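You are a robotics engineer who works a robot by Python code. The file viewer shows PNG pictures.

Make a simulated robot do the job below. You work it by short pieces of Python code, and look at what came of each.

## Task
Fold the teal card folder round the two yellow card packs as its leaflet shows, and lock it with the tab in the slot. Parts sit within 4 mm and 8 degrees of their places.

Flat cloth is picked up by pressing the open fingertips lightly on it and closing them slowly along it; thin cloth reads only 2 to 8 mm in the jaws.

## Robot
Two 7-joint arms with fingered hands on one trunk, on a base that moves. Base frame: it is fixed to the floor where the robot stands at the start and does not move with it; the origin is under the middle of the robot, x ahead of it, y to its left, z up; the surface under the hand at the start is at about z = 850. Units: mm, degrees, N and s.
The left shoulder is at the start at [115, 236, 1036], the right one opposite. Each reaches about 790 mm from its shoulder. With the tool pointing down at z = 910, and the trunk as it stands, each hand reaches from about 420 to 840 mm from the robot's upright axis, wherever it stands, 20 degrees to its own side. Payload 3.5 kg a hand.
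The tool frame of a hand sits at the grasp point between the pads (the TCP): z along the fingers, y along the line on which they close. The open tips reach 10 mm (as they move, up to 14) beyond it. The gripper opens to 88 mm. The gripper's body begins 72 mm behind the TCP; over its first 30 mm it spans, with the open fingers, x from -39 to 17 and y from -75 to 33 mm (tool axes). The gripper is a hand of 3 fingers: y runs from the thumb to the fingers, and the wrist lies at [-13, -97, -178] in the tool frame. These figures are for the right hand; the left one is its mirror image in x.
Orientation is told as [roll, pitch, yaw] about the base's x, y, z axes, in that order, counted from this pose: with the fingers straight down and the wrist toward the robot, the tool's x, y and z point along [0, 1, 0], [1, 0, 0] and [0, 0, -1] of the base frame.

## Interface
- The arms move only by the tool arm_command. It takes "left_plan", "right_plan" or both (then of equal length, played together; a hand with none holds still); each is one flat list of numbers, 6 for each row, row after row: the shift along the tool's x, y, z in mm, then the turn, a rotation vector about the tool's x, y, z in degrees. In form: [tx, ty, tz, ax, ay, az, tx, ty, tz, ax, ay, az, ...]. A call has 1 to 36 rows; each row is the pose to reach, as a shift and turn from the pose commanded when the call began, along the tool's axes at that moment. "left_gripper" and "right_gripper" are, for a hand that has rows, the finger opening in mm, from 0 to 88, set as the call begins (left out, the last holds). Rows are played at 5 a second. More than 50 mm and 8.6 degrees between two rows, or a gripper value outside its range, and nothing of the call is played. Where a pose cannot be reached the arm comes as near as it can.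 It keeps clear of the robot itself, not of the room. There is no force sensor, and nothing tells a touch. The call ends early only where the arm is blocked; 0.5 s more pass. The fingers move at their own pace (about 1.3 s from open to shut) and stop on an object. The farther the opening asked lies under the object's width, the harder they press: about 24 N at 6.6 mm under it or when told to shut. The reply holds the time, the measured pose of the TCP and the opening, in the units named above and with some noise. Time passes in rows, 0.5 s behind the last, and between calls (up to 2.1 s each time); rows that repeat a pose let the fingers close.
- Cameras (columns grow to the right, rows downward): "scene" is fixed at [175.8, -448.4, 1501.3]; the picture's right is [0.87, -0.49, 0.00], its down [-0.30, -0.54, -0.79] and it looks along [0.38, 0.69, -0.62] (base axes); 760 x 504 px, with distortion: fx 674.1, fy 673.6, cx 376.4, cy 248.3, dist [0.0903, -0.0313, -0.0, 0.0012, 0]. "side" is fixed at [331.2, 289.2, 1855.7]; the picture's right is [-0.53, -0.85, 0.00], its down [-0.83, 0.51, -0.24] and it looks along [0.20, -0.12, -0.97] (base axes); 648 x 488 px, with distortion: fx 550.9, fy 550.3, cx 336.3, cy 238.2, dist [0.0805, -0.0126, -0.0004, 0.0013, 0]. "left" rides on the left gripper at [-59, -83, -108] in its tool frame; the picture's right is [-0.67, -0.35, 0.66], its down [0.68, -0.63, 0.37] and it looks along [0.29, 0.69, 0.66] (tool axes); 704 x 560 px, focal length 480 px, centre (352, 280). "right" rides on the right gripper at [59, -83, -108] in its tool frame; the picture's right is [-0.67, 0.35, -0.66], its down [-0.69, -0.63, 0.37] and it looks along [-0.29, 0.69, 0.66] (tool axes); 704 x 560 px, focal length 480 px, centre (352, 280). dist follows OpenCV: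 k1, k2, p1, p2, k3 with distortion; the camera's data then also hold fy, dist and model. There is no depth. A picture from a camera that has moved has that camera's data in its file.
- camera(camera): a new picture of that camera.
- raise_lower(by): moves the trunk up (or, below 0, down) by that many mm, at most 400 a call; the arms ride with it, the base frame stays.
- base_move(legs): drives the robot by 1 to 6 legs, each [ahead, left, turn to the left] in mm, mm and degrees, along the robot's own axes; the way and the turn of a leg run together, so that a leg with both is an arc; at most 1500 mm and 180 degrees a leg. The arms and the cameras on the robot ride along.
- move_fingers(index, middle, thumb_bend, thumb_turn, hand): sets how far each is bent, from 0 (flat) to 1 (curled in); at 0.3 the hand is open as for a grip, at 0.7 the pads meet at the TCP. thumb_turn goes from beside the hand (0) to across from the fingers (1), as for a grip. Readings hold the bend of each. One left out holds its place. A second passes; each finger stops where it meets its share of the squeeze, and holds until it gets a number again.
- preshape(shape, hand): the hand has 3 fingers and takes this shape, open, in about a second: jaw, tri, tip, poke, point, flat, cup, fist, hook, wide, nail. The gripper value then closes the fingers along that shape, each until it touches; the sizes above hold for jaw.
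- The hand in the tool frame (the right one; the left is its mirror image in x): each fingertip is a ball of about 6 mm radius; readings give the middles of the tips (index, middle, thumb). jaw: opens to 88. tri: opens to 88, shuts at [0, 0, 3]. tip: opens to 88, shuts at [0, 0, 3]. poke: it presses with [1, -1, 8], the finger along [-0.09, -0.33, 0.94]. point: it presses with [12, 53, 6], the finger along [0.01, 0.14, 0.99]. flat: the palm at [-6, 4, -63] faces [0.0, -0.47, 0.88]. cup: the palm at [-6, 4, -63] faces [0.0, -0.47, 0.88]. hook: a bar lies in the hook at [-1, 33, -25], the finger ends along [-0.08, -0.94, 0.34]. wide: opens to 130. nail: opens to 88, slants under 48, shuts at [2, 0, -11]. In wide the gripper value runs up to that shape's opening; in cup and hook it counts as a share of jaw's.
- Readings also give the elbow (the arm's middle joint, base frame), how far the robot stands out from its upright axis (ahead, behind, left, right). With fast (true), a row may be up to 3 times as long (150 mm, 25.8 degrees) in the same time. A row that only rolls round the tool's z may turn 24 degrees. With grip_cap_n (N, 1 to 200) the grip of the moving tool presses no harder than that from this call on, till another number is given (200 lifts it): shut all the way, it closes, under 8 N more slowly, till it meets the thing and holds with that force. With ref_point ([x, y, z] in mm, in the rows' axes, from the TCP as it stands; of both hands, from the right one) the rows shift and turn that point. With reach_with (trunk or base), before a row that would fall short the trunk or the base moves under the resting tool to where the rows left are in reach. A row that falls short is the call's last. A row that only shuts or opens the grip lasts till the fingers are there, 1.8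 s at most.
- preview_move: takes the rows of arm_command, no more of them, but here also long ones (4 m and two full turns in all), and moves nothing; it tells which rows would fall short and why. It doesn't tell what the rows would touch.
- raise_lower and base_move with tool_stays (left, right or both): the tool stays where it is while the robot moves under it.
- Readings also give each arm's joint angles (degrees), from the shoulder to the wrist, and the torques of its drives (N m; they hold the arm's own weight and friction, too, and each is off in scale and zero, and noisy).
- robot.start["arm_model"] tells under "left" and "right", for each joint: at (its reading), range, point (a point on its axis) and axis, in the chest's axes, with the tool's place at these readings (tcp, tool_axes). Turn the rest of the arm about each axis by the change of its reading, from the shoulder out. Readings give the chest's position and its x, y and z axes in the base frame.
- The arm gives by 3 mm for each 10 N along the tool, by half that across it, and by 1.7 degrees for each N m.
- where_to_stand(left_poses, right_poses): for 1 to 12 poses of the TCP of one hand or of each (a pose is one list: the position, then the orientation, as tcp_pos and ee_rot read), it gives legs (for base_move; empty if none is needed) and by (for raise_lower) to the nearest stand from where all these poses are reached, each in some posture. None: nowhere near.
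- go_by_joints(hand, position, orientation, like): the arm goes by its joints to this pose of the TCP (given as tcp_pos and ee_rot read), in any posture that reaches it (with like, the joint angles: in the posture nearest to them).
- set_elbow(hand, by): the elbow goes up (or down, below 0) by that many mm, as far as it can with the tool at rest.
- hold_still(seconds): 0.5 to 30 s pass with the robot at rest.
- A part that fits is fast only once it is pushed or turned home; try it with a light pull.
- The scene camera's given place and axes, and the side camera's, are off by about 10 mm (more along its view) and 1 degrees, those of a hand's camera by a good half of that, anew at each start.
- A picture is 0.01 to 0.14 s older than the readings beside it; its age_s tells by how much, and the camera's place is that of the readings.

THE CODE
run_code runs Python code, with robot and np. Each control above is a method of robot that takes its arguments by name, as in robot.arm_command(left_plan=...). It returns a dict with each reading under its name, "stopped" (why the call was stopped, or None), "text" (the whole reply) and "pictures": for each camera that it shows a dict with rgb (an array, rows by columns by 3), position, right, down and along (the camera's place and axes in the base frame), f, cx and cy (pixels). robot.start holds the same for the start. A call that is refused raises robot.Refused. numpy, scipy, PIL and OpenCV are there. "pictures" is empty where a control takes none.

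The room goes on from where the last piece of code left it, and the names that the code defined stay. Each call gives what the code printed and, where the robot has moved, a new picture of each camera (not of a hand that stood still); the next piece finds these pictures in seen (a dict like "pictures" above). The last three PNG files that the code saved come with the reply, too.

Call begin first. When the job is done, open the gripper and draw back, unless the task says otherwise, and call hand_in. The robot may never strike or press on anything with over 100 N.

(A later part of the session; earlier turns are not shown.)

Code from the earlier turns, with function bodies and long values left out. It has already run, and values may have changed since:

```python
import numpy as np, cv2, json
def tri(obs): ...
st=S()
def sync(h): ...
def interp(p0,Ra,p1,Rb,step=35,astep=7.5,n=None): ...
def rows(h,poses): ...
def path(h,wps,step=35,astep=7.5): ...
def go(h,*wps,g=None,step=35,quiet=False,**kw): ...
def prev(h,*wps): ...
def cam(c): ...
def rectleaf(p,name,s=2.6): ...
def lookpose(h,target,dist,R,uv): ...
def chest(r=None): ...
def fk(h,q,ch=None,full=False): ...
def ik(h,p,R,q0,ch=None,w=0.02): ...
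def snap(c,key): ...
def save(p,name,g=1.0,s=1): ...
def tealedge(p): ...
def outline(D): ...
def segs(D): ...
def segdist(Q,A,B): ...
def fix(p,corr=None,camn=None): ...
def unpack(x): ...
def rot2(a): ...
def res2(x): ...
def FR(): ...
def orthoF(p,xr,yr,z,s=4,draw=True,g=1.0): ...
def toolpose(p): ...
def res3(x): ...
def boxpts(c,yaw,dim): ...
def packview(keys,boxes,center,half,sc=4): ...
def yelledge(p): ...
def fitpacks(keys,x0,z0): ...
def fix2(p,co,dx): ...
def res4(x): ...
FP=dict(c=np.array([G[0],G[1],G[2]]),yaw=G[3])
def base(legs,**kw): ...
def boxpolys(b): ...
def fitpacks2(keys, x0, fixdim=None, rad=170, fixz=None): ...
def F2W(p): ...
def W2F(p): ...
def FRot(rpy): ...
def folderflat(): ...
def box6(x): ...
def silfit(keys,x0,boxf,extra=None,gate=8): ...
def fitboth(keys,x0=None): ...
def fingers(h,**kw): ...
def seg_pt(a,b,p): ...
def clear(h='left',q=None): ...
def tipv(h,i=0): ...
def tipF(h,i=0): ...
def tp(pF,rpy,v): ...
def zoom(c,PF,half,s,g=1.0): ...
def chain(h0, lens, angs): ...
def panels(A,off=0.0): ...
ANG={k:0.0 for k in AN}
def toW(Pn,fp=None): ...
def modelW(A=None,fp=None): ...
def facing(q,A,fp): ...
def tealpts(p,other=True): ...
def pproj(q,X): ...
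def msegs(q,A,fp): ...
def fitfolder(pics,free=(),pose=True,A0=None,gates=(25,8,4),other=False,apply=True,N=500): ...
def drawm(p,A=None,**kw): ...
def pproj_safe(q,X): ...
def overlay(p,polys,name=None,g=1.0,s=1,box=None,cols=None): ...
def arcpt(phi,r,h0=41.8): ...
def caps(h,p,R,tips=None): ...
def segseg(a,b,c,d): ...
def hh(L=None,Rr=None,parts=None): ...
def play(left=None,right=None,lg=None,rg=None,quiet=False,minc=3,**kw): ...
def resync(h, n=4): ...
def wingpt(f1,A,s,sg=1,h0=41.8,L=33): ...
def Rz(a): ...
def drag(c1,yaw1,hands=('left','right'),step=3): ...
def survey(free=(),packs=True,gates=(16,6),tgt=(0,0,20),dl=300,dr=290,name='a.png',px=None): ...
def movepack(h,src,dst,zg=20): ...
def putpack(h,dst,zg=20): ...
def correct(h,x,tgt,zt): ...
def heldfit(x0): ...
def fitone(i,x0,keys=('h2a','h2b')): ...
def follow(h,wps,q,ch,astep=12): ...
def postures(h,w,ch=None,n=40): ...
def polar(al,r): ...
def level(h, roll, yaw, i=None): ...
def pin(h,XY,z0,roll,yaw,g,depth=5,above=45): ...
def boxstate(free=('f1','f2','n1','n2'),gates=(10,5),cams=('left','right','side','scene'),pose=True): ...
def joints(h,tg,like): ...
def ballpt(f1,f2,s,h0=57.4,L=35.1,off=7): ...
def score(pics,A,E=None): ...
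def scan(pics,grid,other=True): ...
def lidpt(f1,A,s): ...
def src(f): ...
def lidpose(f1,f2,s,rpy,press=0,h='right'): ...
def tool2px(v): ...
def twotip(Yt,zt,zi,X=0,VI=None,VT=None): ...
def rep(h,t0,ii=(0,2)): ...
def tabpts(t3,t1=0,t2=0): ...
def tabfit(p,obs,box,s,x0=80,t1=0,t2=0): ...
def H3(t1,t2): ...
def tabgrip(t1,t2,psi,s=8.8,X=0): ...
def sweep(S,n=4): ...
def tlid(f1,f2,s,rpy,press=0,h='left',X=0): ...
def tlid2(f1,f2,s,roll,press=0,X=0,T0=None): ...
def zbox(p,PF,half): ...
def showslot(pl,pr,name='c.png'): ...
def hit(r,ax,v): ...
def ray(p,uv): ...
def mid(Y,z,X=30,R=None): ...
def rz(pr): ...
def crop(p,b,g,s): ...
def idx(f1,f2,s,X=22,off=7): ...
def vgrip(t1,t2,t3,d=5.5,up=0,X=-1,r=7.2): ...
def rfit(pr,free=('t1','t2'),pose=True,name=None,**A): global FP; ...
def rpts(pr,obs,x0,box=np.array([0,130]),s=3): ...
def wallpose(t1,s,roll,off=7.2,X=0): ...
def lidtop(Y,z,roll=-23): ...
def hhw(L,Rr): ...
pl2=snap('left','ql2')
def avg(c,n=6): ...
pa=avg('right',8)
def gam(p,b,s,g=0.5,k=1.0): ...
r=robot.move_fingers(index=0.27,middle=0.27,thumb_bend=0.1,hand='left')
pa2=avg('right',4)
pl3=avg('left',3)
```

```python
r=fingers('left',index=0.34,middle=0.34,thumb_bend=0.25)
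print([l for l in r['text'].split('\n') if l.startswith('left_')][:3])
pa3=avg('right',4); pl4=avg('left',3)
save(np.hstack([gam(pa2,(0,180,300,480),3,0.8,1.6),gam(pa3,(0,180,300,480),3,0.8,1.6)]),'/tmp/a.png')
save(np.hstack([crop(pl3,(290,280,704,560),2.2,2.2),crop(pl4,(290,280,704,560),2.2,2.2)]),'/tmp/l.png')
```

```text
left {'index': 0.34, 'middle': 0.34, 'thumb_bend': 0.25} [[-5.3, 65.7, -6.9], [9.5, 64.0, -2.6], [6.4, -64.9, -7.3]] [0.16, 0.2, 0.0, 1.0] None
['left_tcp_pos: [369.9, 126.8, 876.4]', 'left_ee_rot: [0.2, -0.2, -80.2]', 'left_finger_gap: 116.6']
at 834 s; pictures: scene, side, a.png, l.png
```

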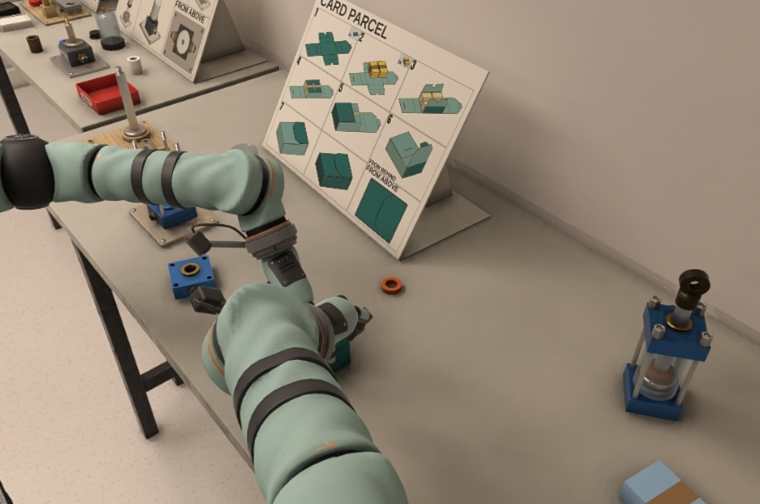

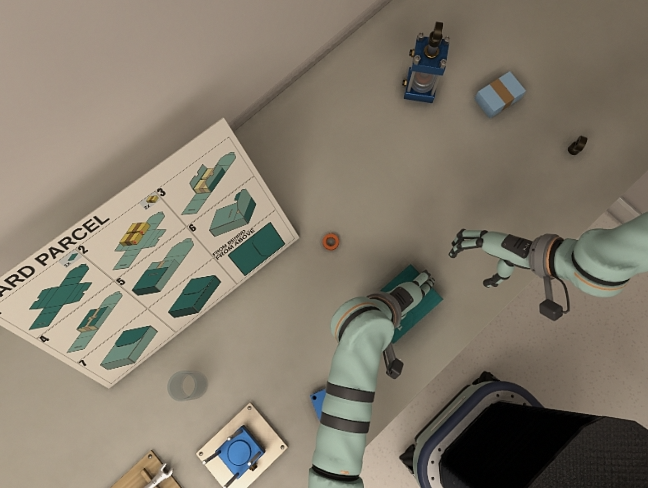

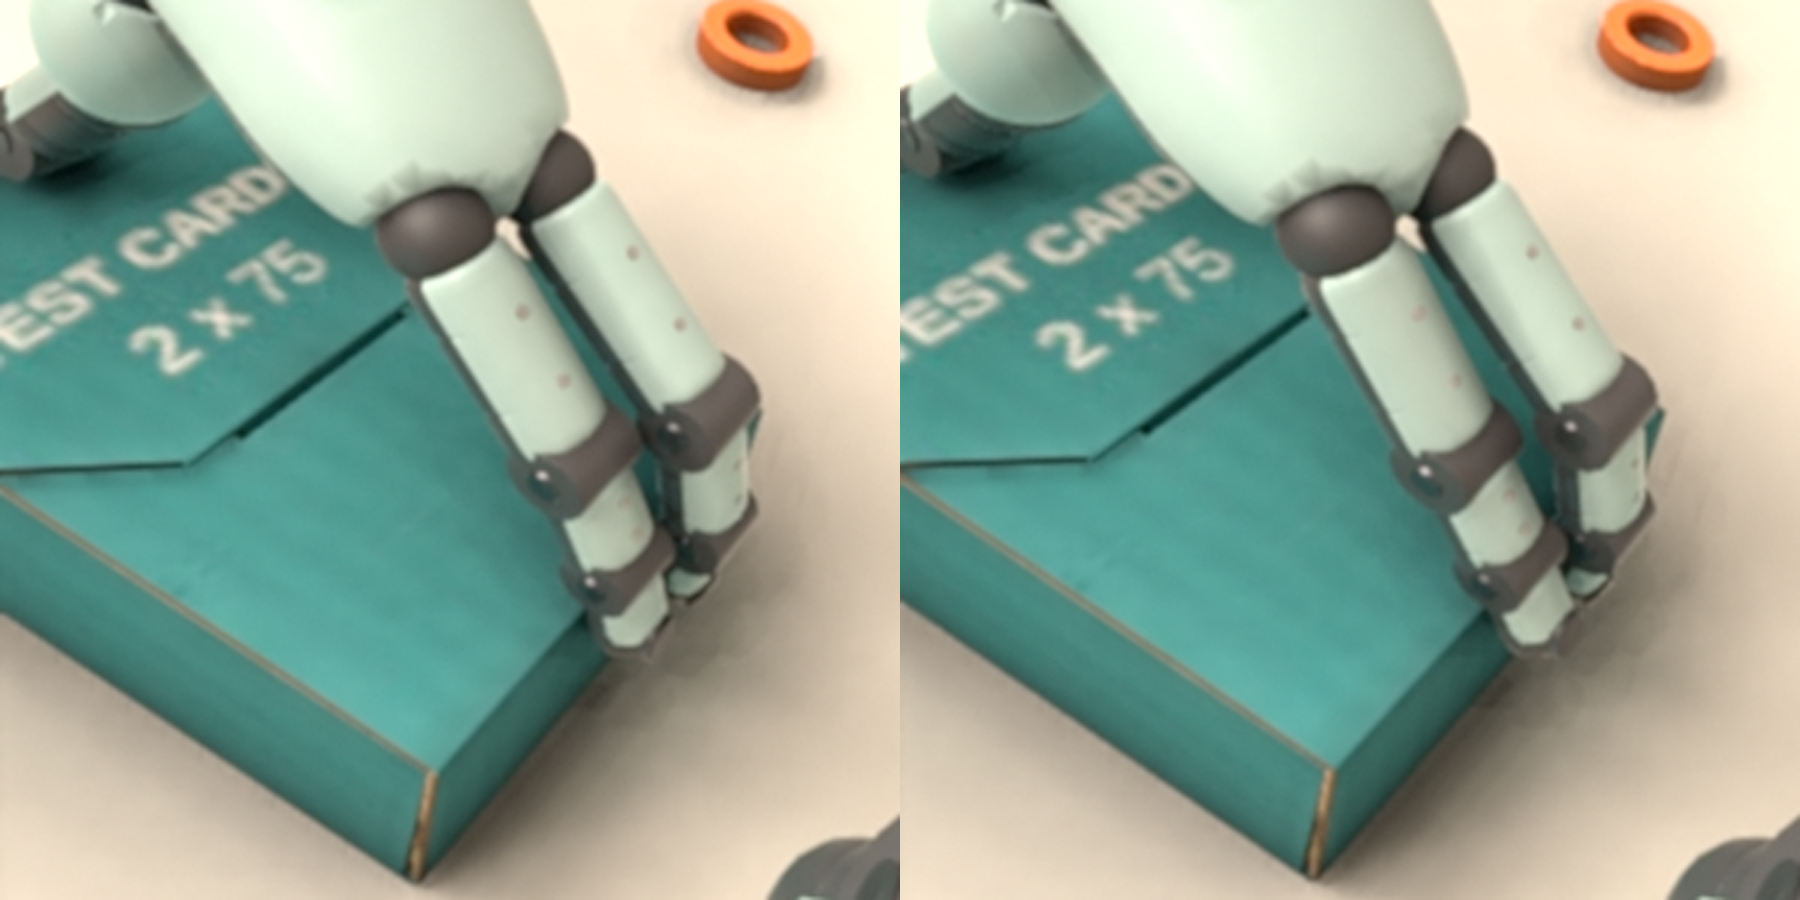

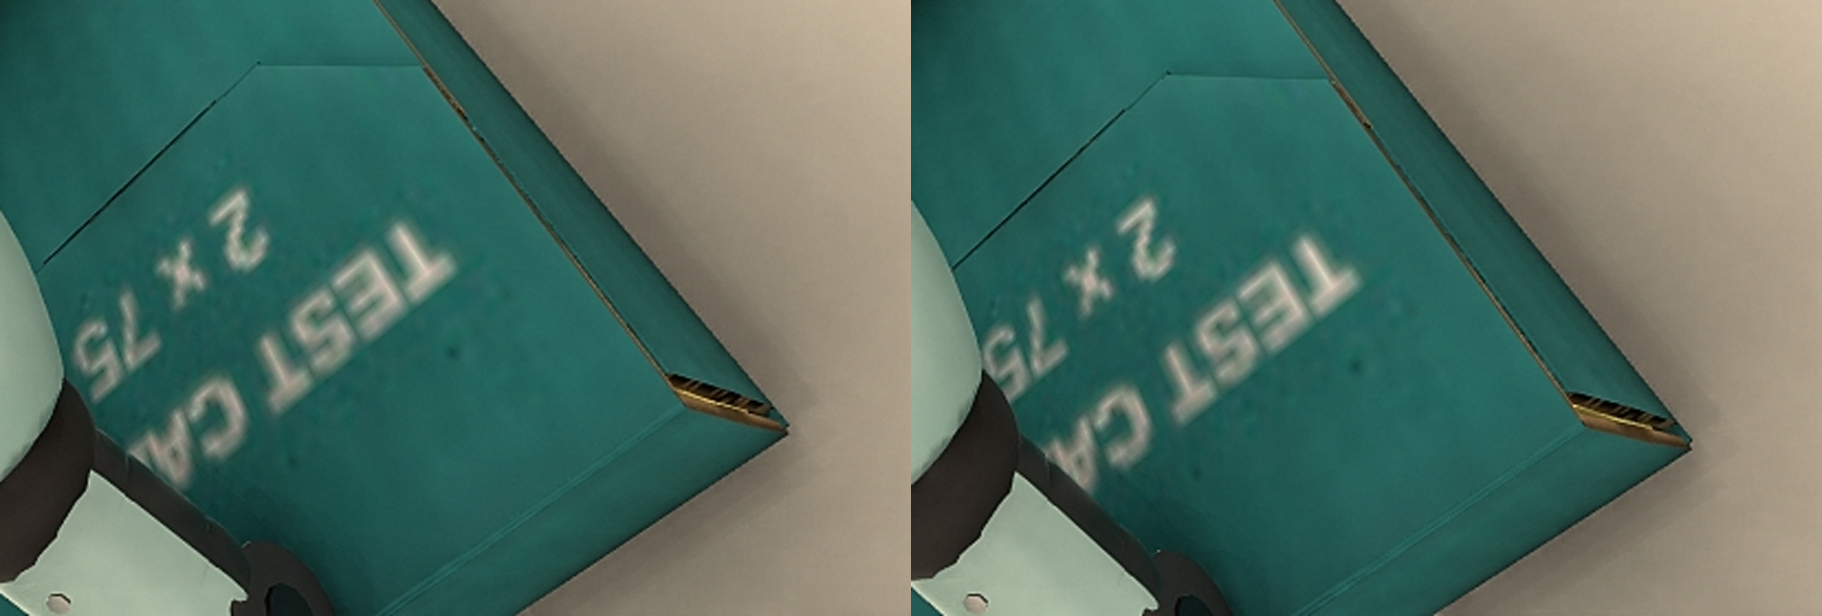

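```python
st.r=robot.hold_still(seconds=30)
print([l for l in st.r['text'].split('\n') if l.startswith('left_')][:6])
pa4=avg('right',4); pl5=avg('left',3)
save(np.hstack([gam(pa3,(0,180,300,480),3,0.8,1.6),gam(pa4,(0,180,300,480),3,0.8,1.6)]),'/tmp/a.png')
save(np.hstack([crop(pl4,(290,280,704,560),2.2,2.2),crop(pl5,(290,280,704,560),2.2,2.2)]),'/tmp/l.png')
p_=dict(pl5);p_['rgb']=pl5['rgb'].astype(np.uint8)
fitfolder([p_],('t1',),gates=(10,5,3),other=True,pose=True)
```

```text
['left_tcp_pos: [369.9, 126.7, 876.5]', 'left_ee_rot: [0.1, -0.2, -80.2]', 'left_finger_gap: 116.5', 'left_shape: fingers', 'left_bend: [0.16, 0.21, 0.0, 1.0]', 'left_fingertips: [[-4.9, 67.0, -5.3], [9.5, 64.0, -2.6], [6.4, -64.9, -7.3]]']
folder [370.3 124.6 852.2] 8.4 {'t1': 88.3} n [500] med 0.07
at 864 s; pictures: scene, side, a.png, l.png
```

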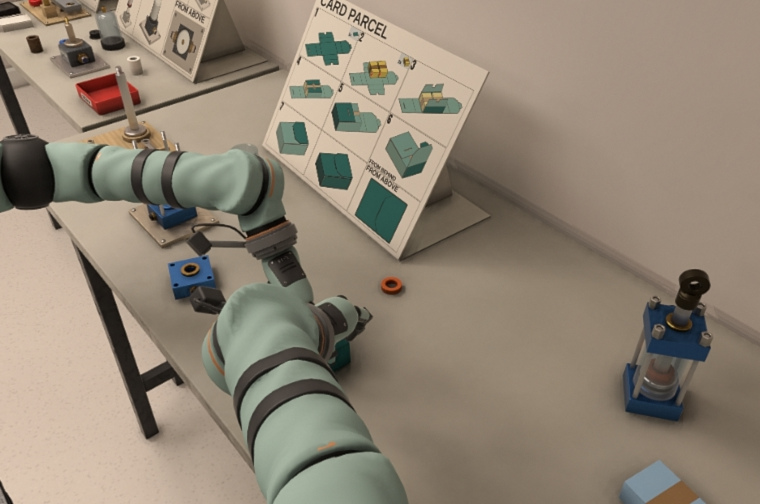

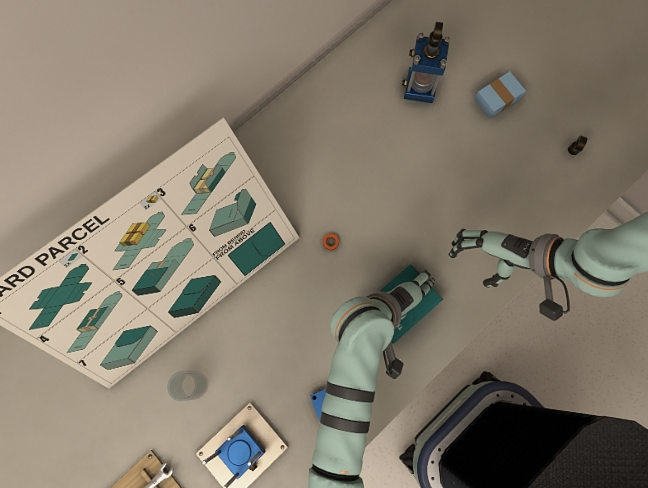

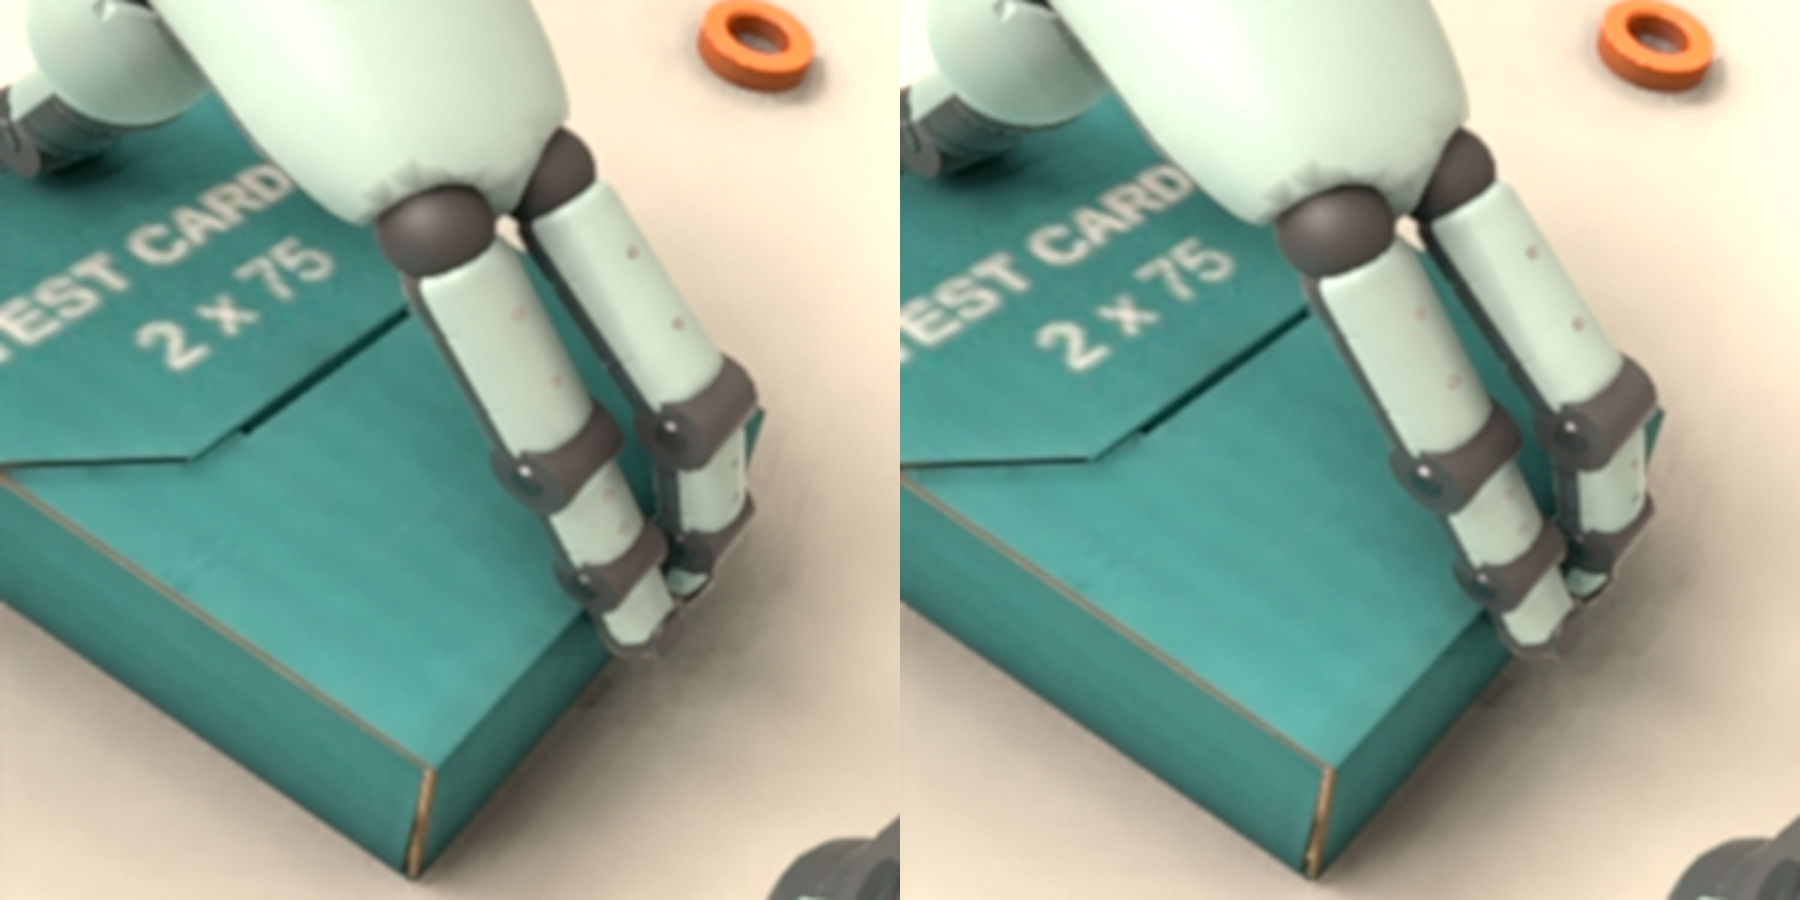

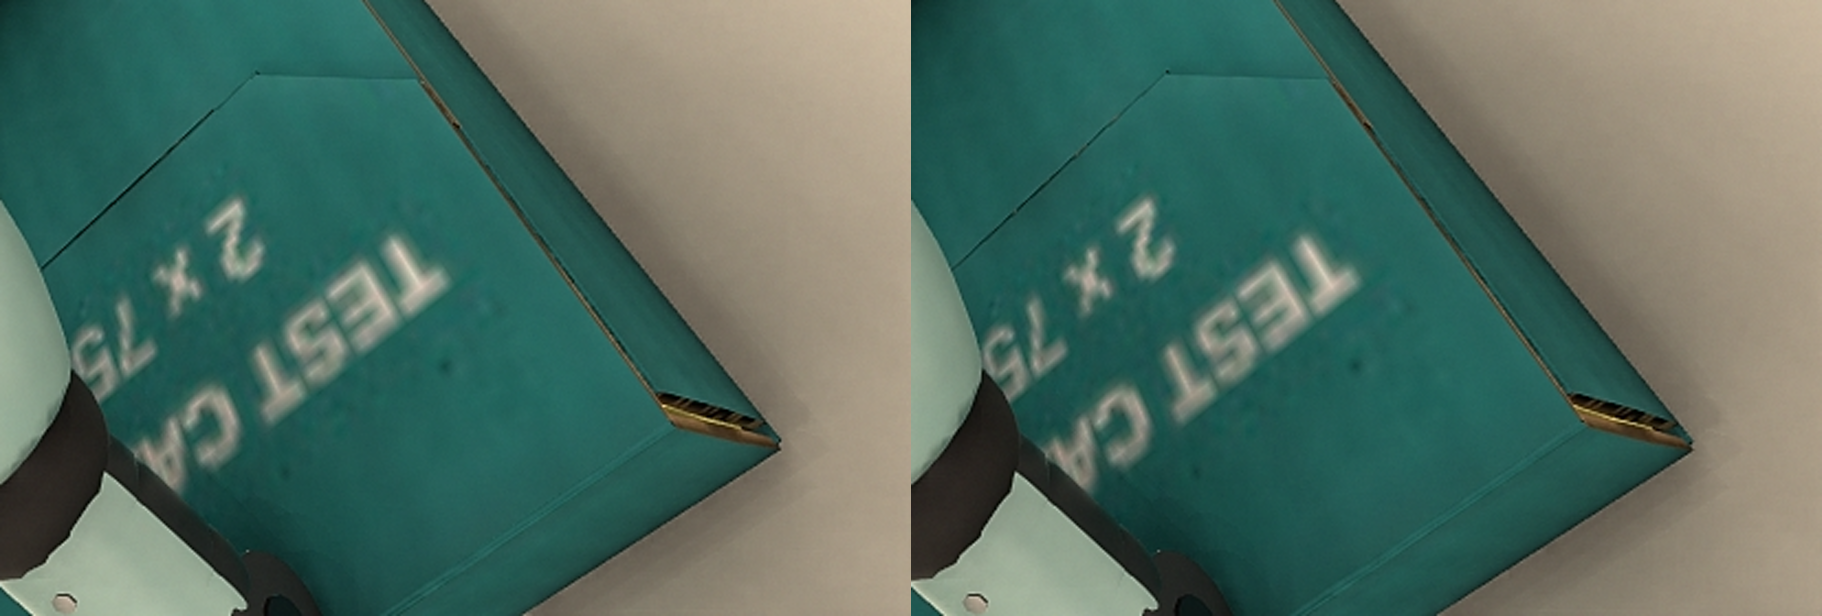

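```python
r=play(left=[st.cmd['left']]*2,grip_cap_n=22,quiet=True)
r=fingers('left',index=0.4,middle=0.4,thumb_bend=0.3)
print([l for l in r['text'].split('\n') if l.startswith('left_')][:3])
pa5=avg('right',4); pl6=avg('left',3)
save(np.hstack([gam(pa4,(0,180,300,480),3,0.8,1.6),gam(pa5,(0,180,300,480),3,0.8,1.6)]),'/tmp/a.png')
save(np.hstack([crop(pl5,(290,280,704,560),2.2,2.2),crop(pl6,(290,280,704,560),2.2,2.2)]),'/tmp/l.png')
```

```text
left {'index': 0.4, 'middle': 0.4, 'thumb_bend': 0.3} [[-5.9, 64.6, -6.2], [8.4, 63.0, -1.1], [9.0, -65.0, -6.9]] [0.16, 0.21, 0.0, 1.0] None
['left_tcp_pos: [369.1, 125.4, 878.3]', 'left_ee_rot: [0.3, -0.6, -80.4]', 'left_finger_gap: 115.4']
at 866 s; pictures: scene, side, a.png, l.png
```

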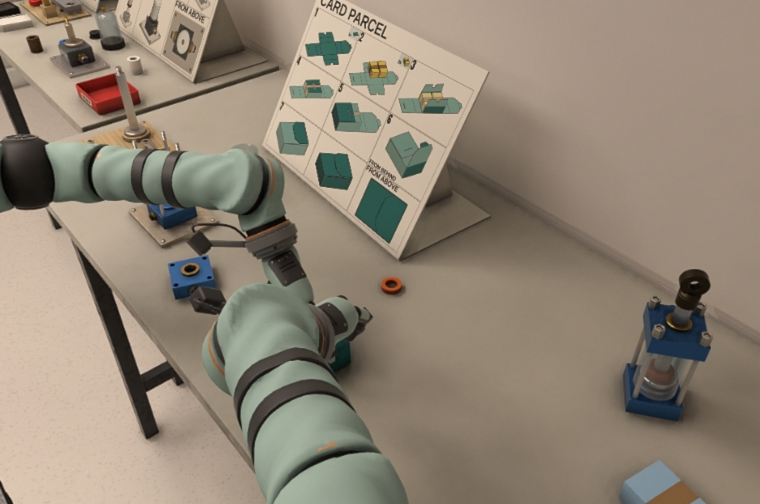

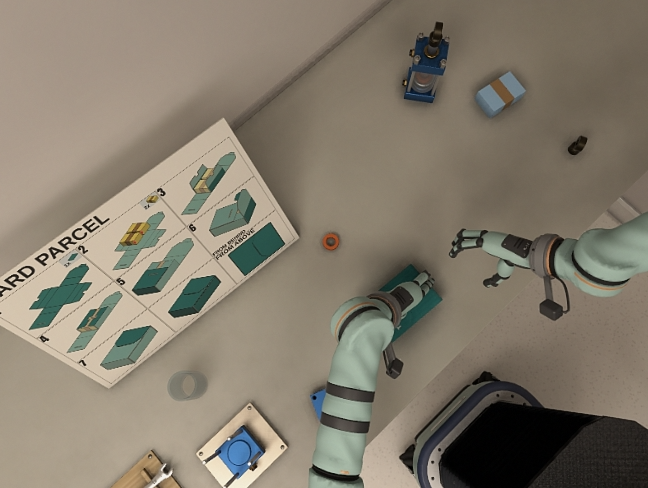

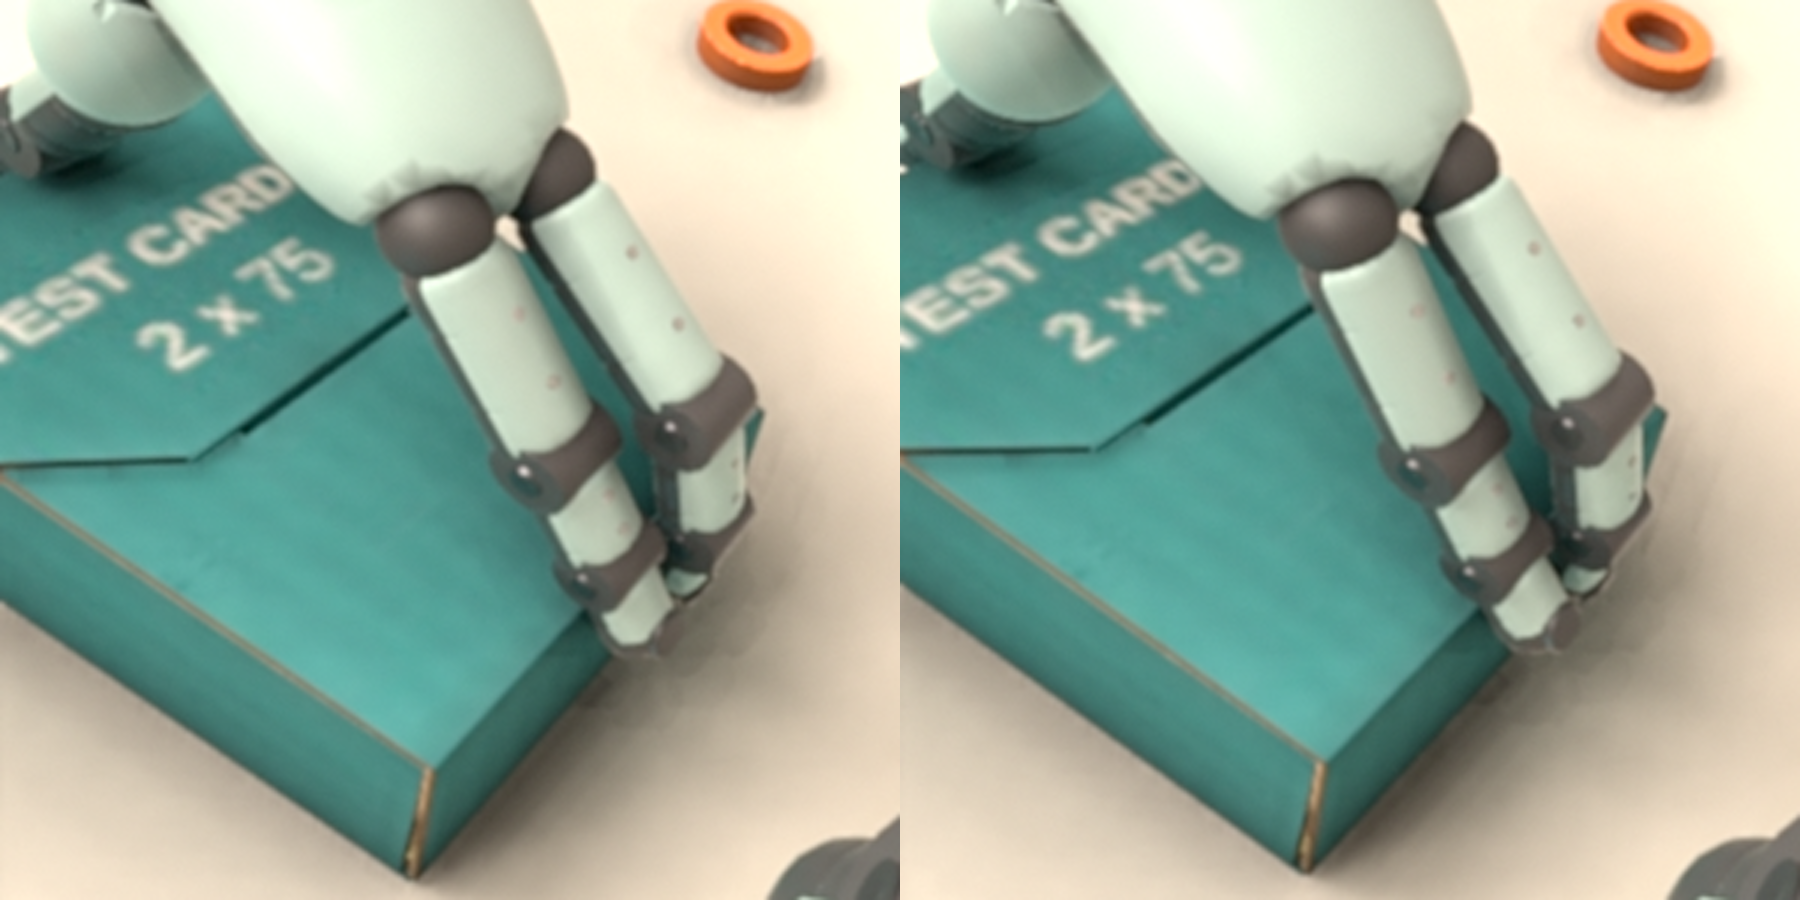

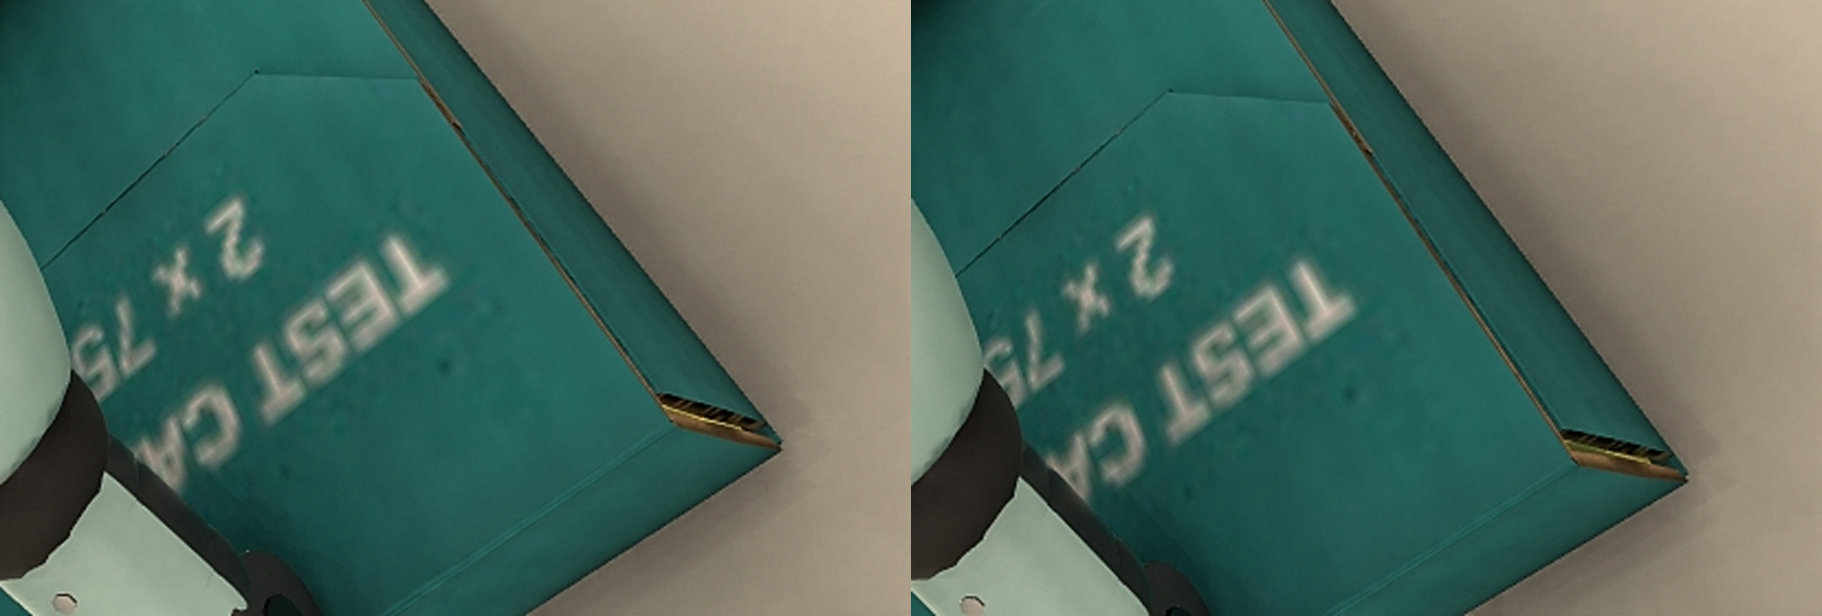

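```python
p0,R0=st.cmd['left']
r=play(left=[st.cmd['left']]*2,grip_cap_n=6,quiet=True)
r=fingers('left',index=0.2,middle=0.2,thumb_bend=0.0)
st.r=robot.preshape(shape='wide',hand='left');print(st.r['left_fingertips'],st.r['left_tcp_pos'])
go('left',(p0+FR()@np.array([0,2,6]),R0,2),(p0+FR()@np.array([0,2,30]),R0,8),quiet=True)
print(st.r['left_fingertips'],st.r['left_tcp_pos'],st.r['time_s'])
pa6=avg('right',4); pl7=avg('left',3)
save(np.hstack([gam(pa5,(0,180,300,480),3,0.8,1.6),gam(pa6,(0,180,300,480),3,0.8,1.6)]),'/tmp/a.png')
save(crop(pl7,(200,150,704,560),2.2,3),'/tmp/l.png')
```

```text
left {'index': 0.2, 'middle': 0.2, 'thumb_bend': 0.0} [[-5.5, 67.5, -7.1], [9.8, 64.6, -2.1], [10.7, -65.3, -7.0]] [0.15, 0.2, 0.0, 1.0] None
[[-5.9, 70.1, -7.9], [10.3, 70.2, -6.9], [8.5, -68.9, -13.0]] [369.2, 126.9, 874.7]
[[-5.0, 70.3, -11.4], [10.0, 70.7, -11.9], [-0.1, -71.0, -13.6]] [368.5, 128.8, 903.2] 870.2
at 870 s; pictures: scene, left, side, a.png, l.png
```

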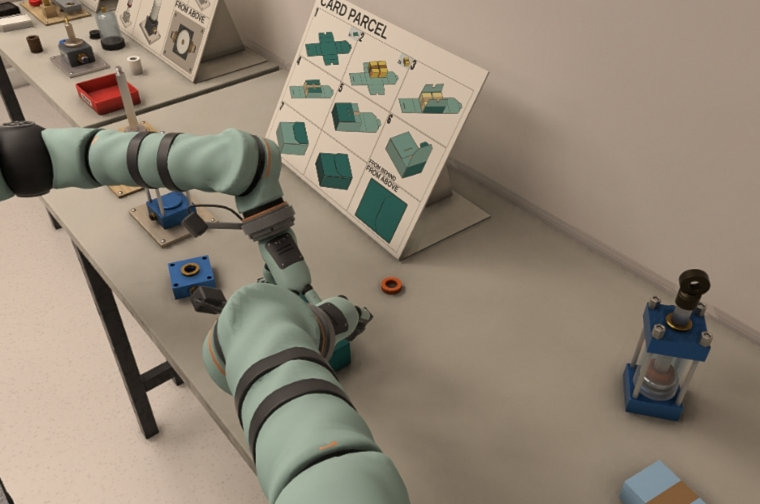

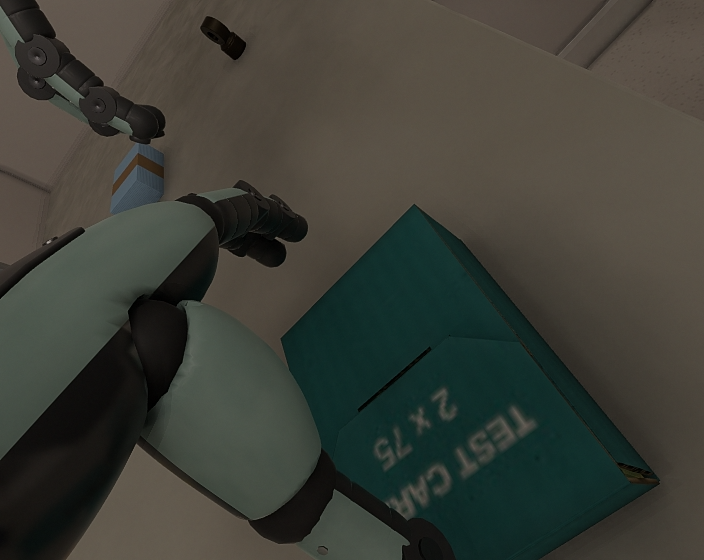

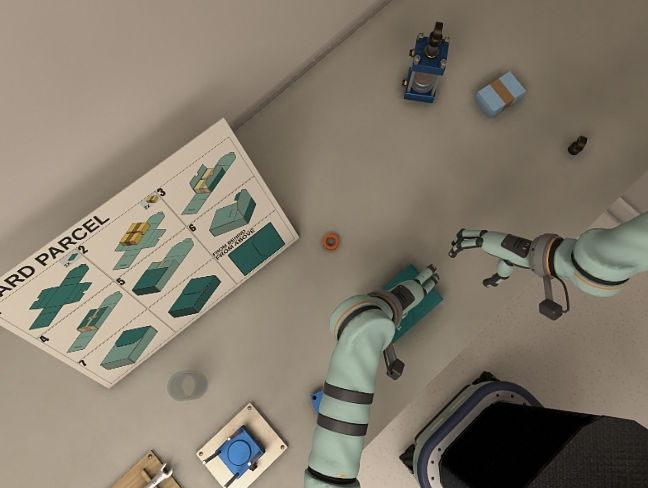

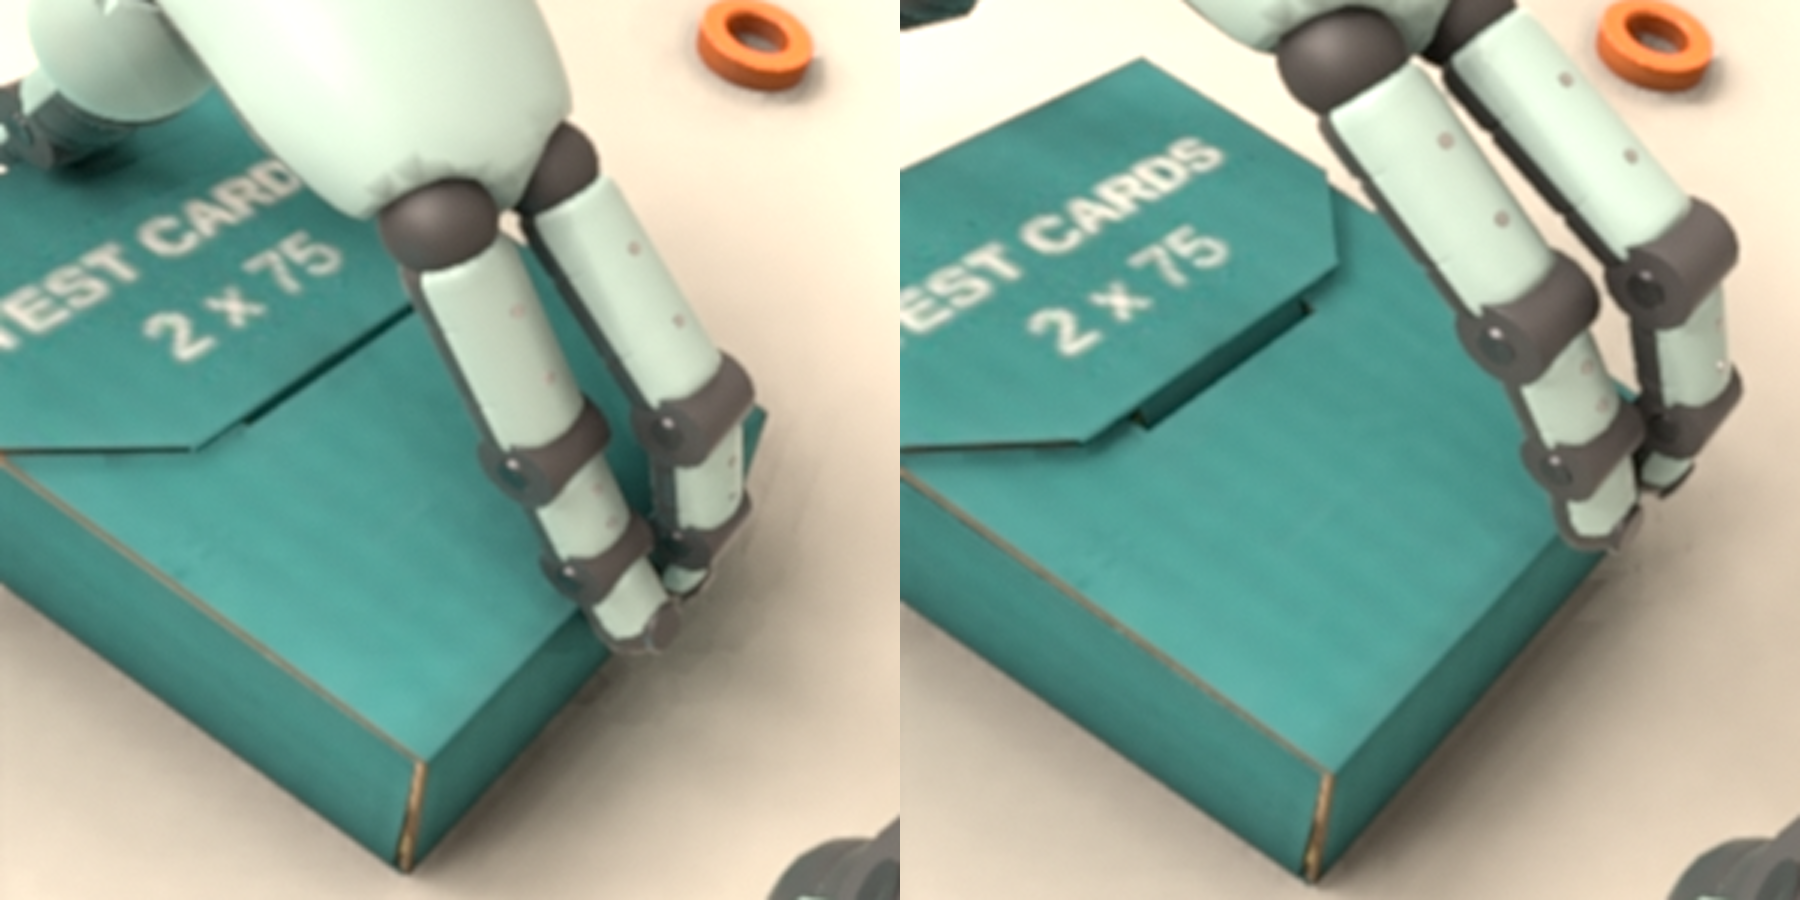

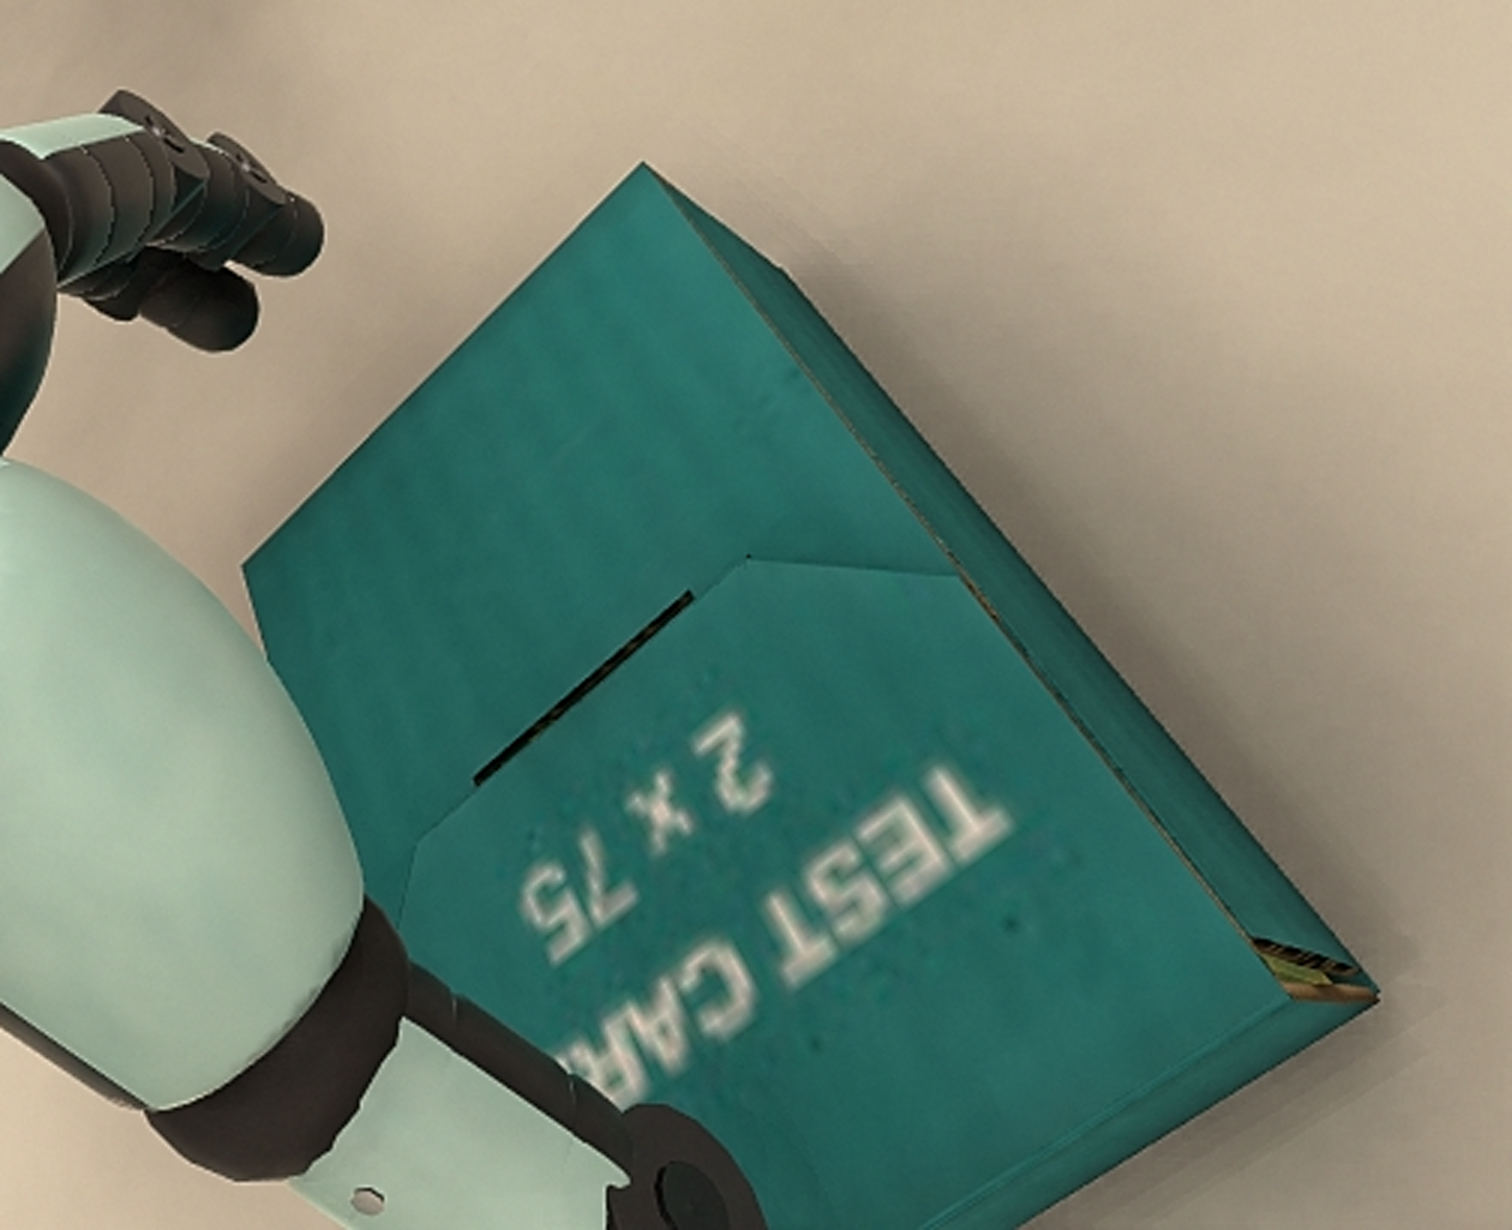

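```python
def u8(p):
    q=dict(p);q['rgb']=np.clip(p['rgb'],0,255).astype(np.uint8);return q
ANG.update(t1=86,t2=92)
fitfolder([u8(pl7)],('t1',),gates=(14,8,5,3),other=True,pose=True)
st.r=robot.hold_still(seconds=30)
pa7=avg('right',6); pl8=avg('left',3)
fitfolder([u8(pl8)],('t1',),gates=(8,5,3),other=True,pose=True)
save(np.hstack([gam(pa6,(40,250,160,350),7,0.55,2.0),gam(pa7,(40,250,160,350),7,0.55,2.0)]),'/tmp/a.png')
save(np.hstack([crop(pl7,(320,310,680,520),2.2,2.5),crop(pl8,(320,310,680,520),2.2,2.5)]),'/tmp/l.png')
```

```text
folder [369.1 123.8 852.2] 8.9 {'t1': 83.7} n [500] med 0.68
folder [368.9 123.8 852.2] 8.8 {'t1': 84.6} n [500] med 0.69
at 900 s; pictures: scene, side, a.png, l.png
```

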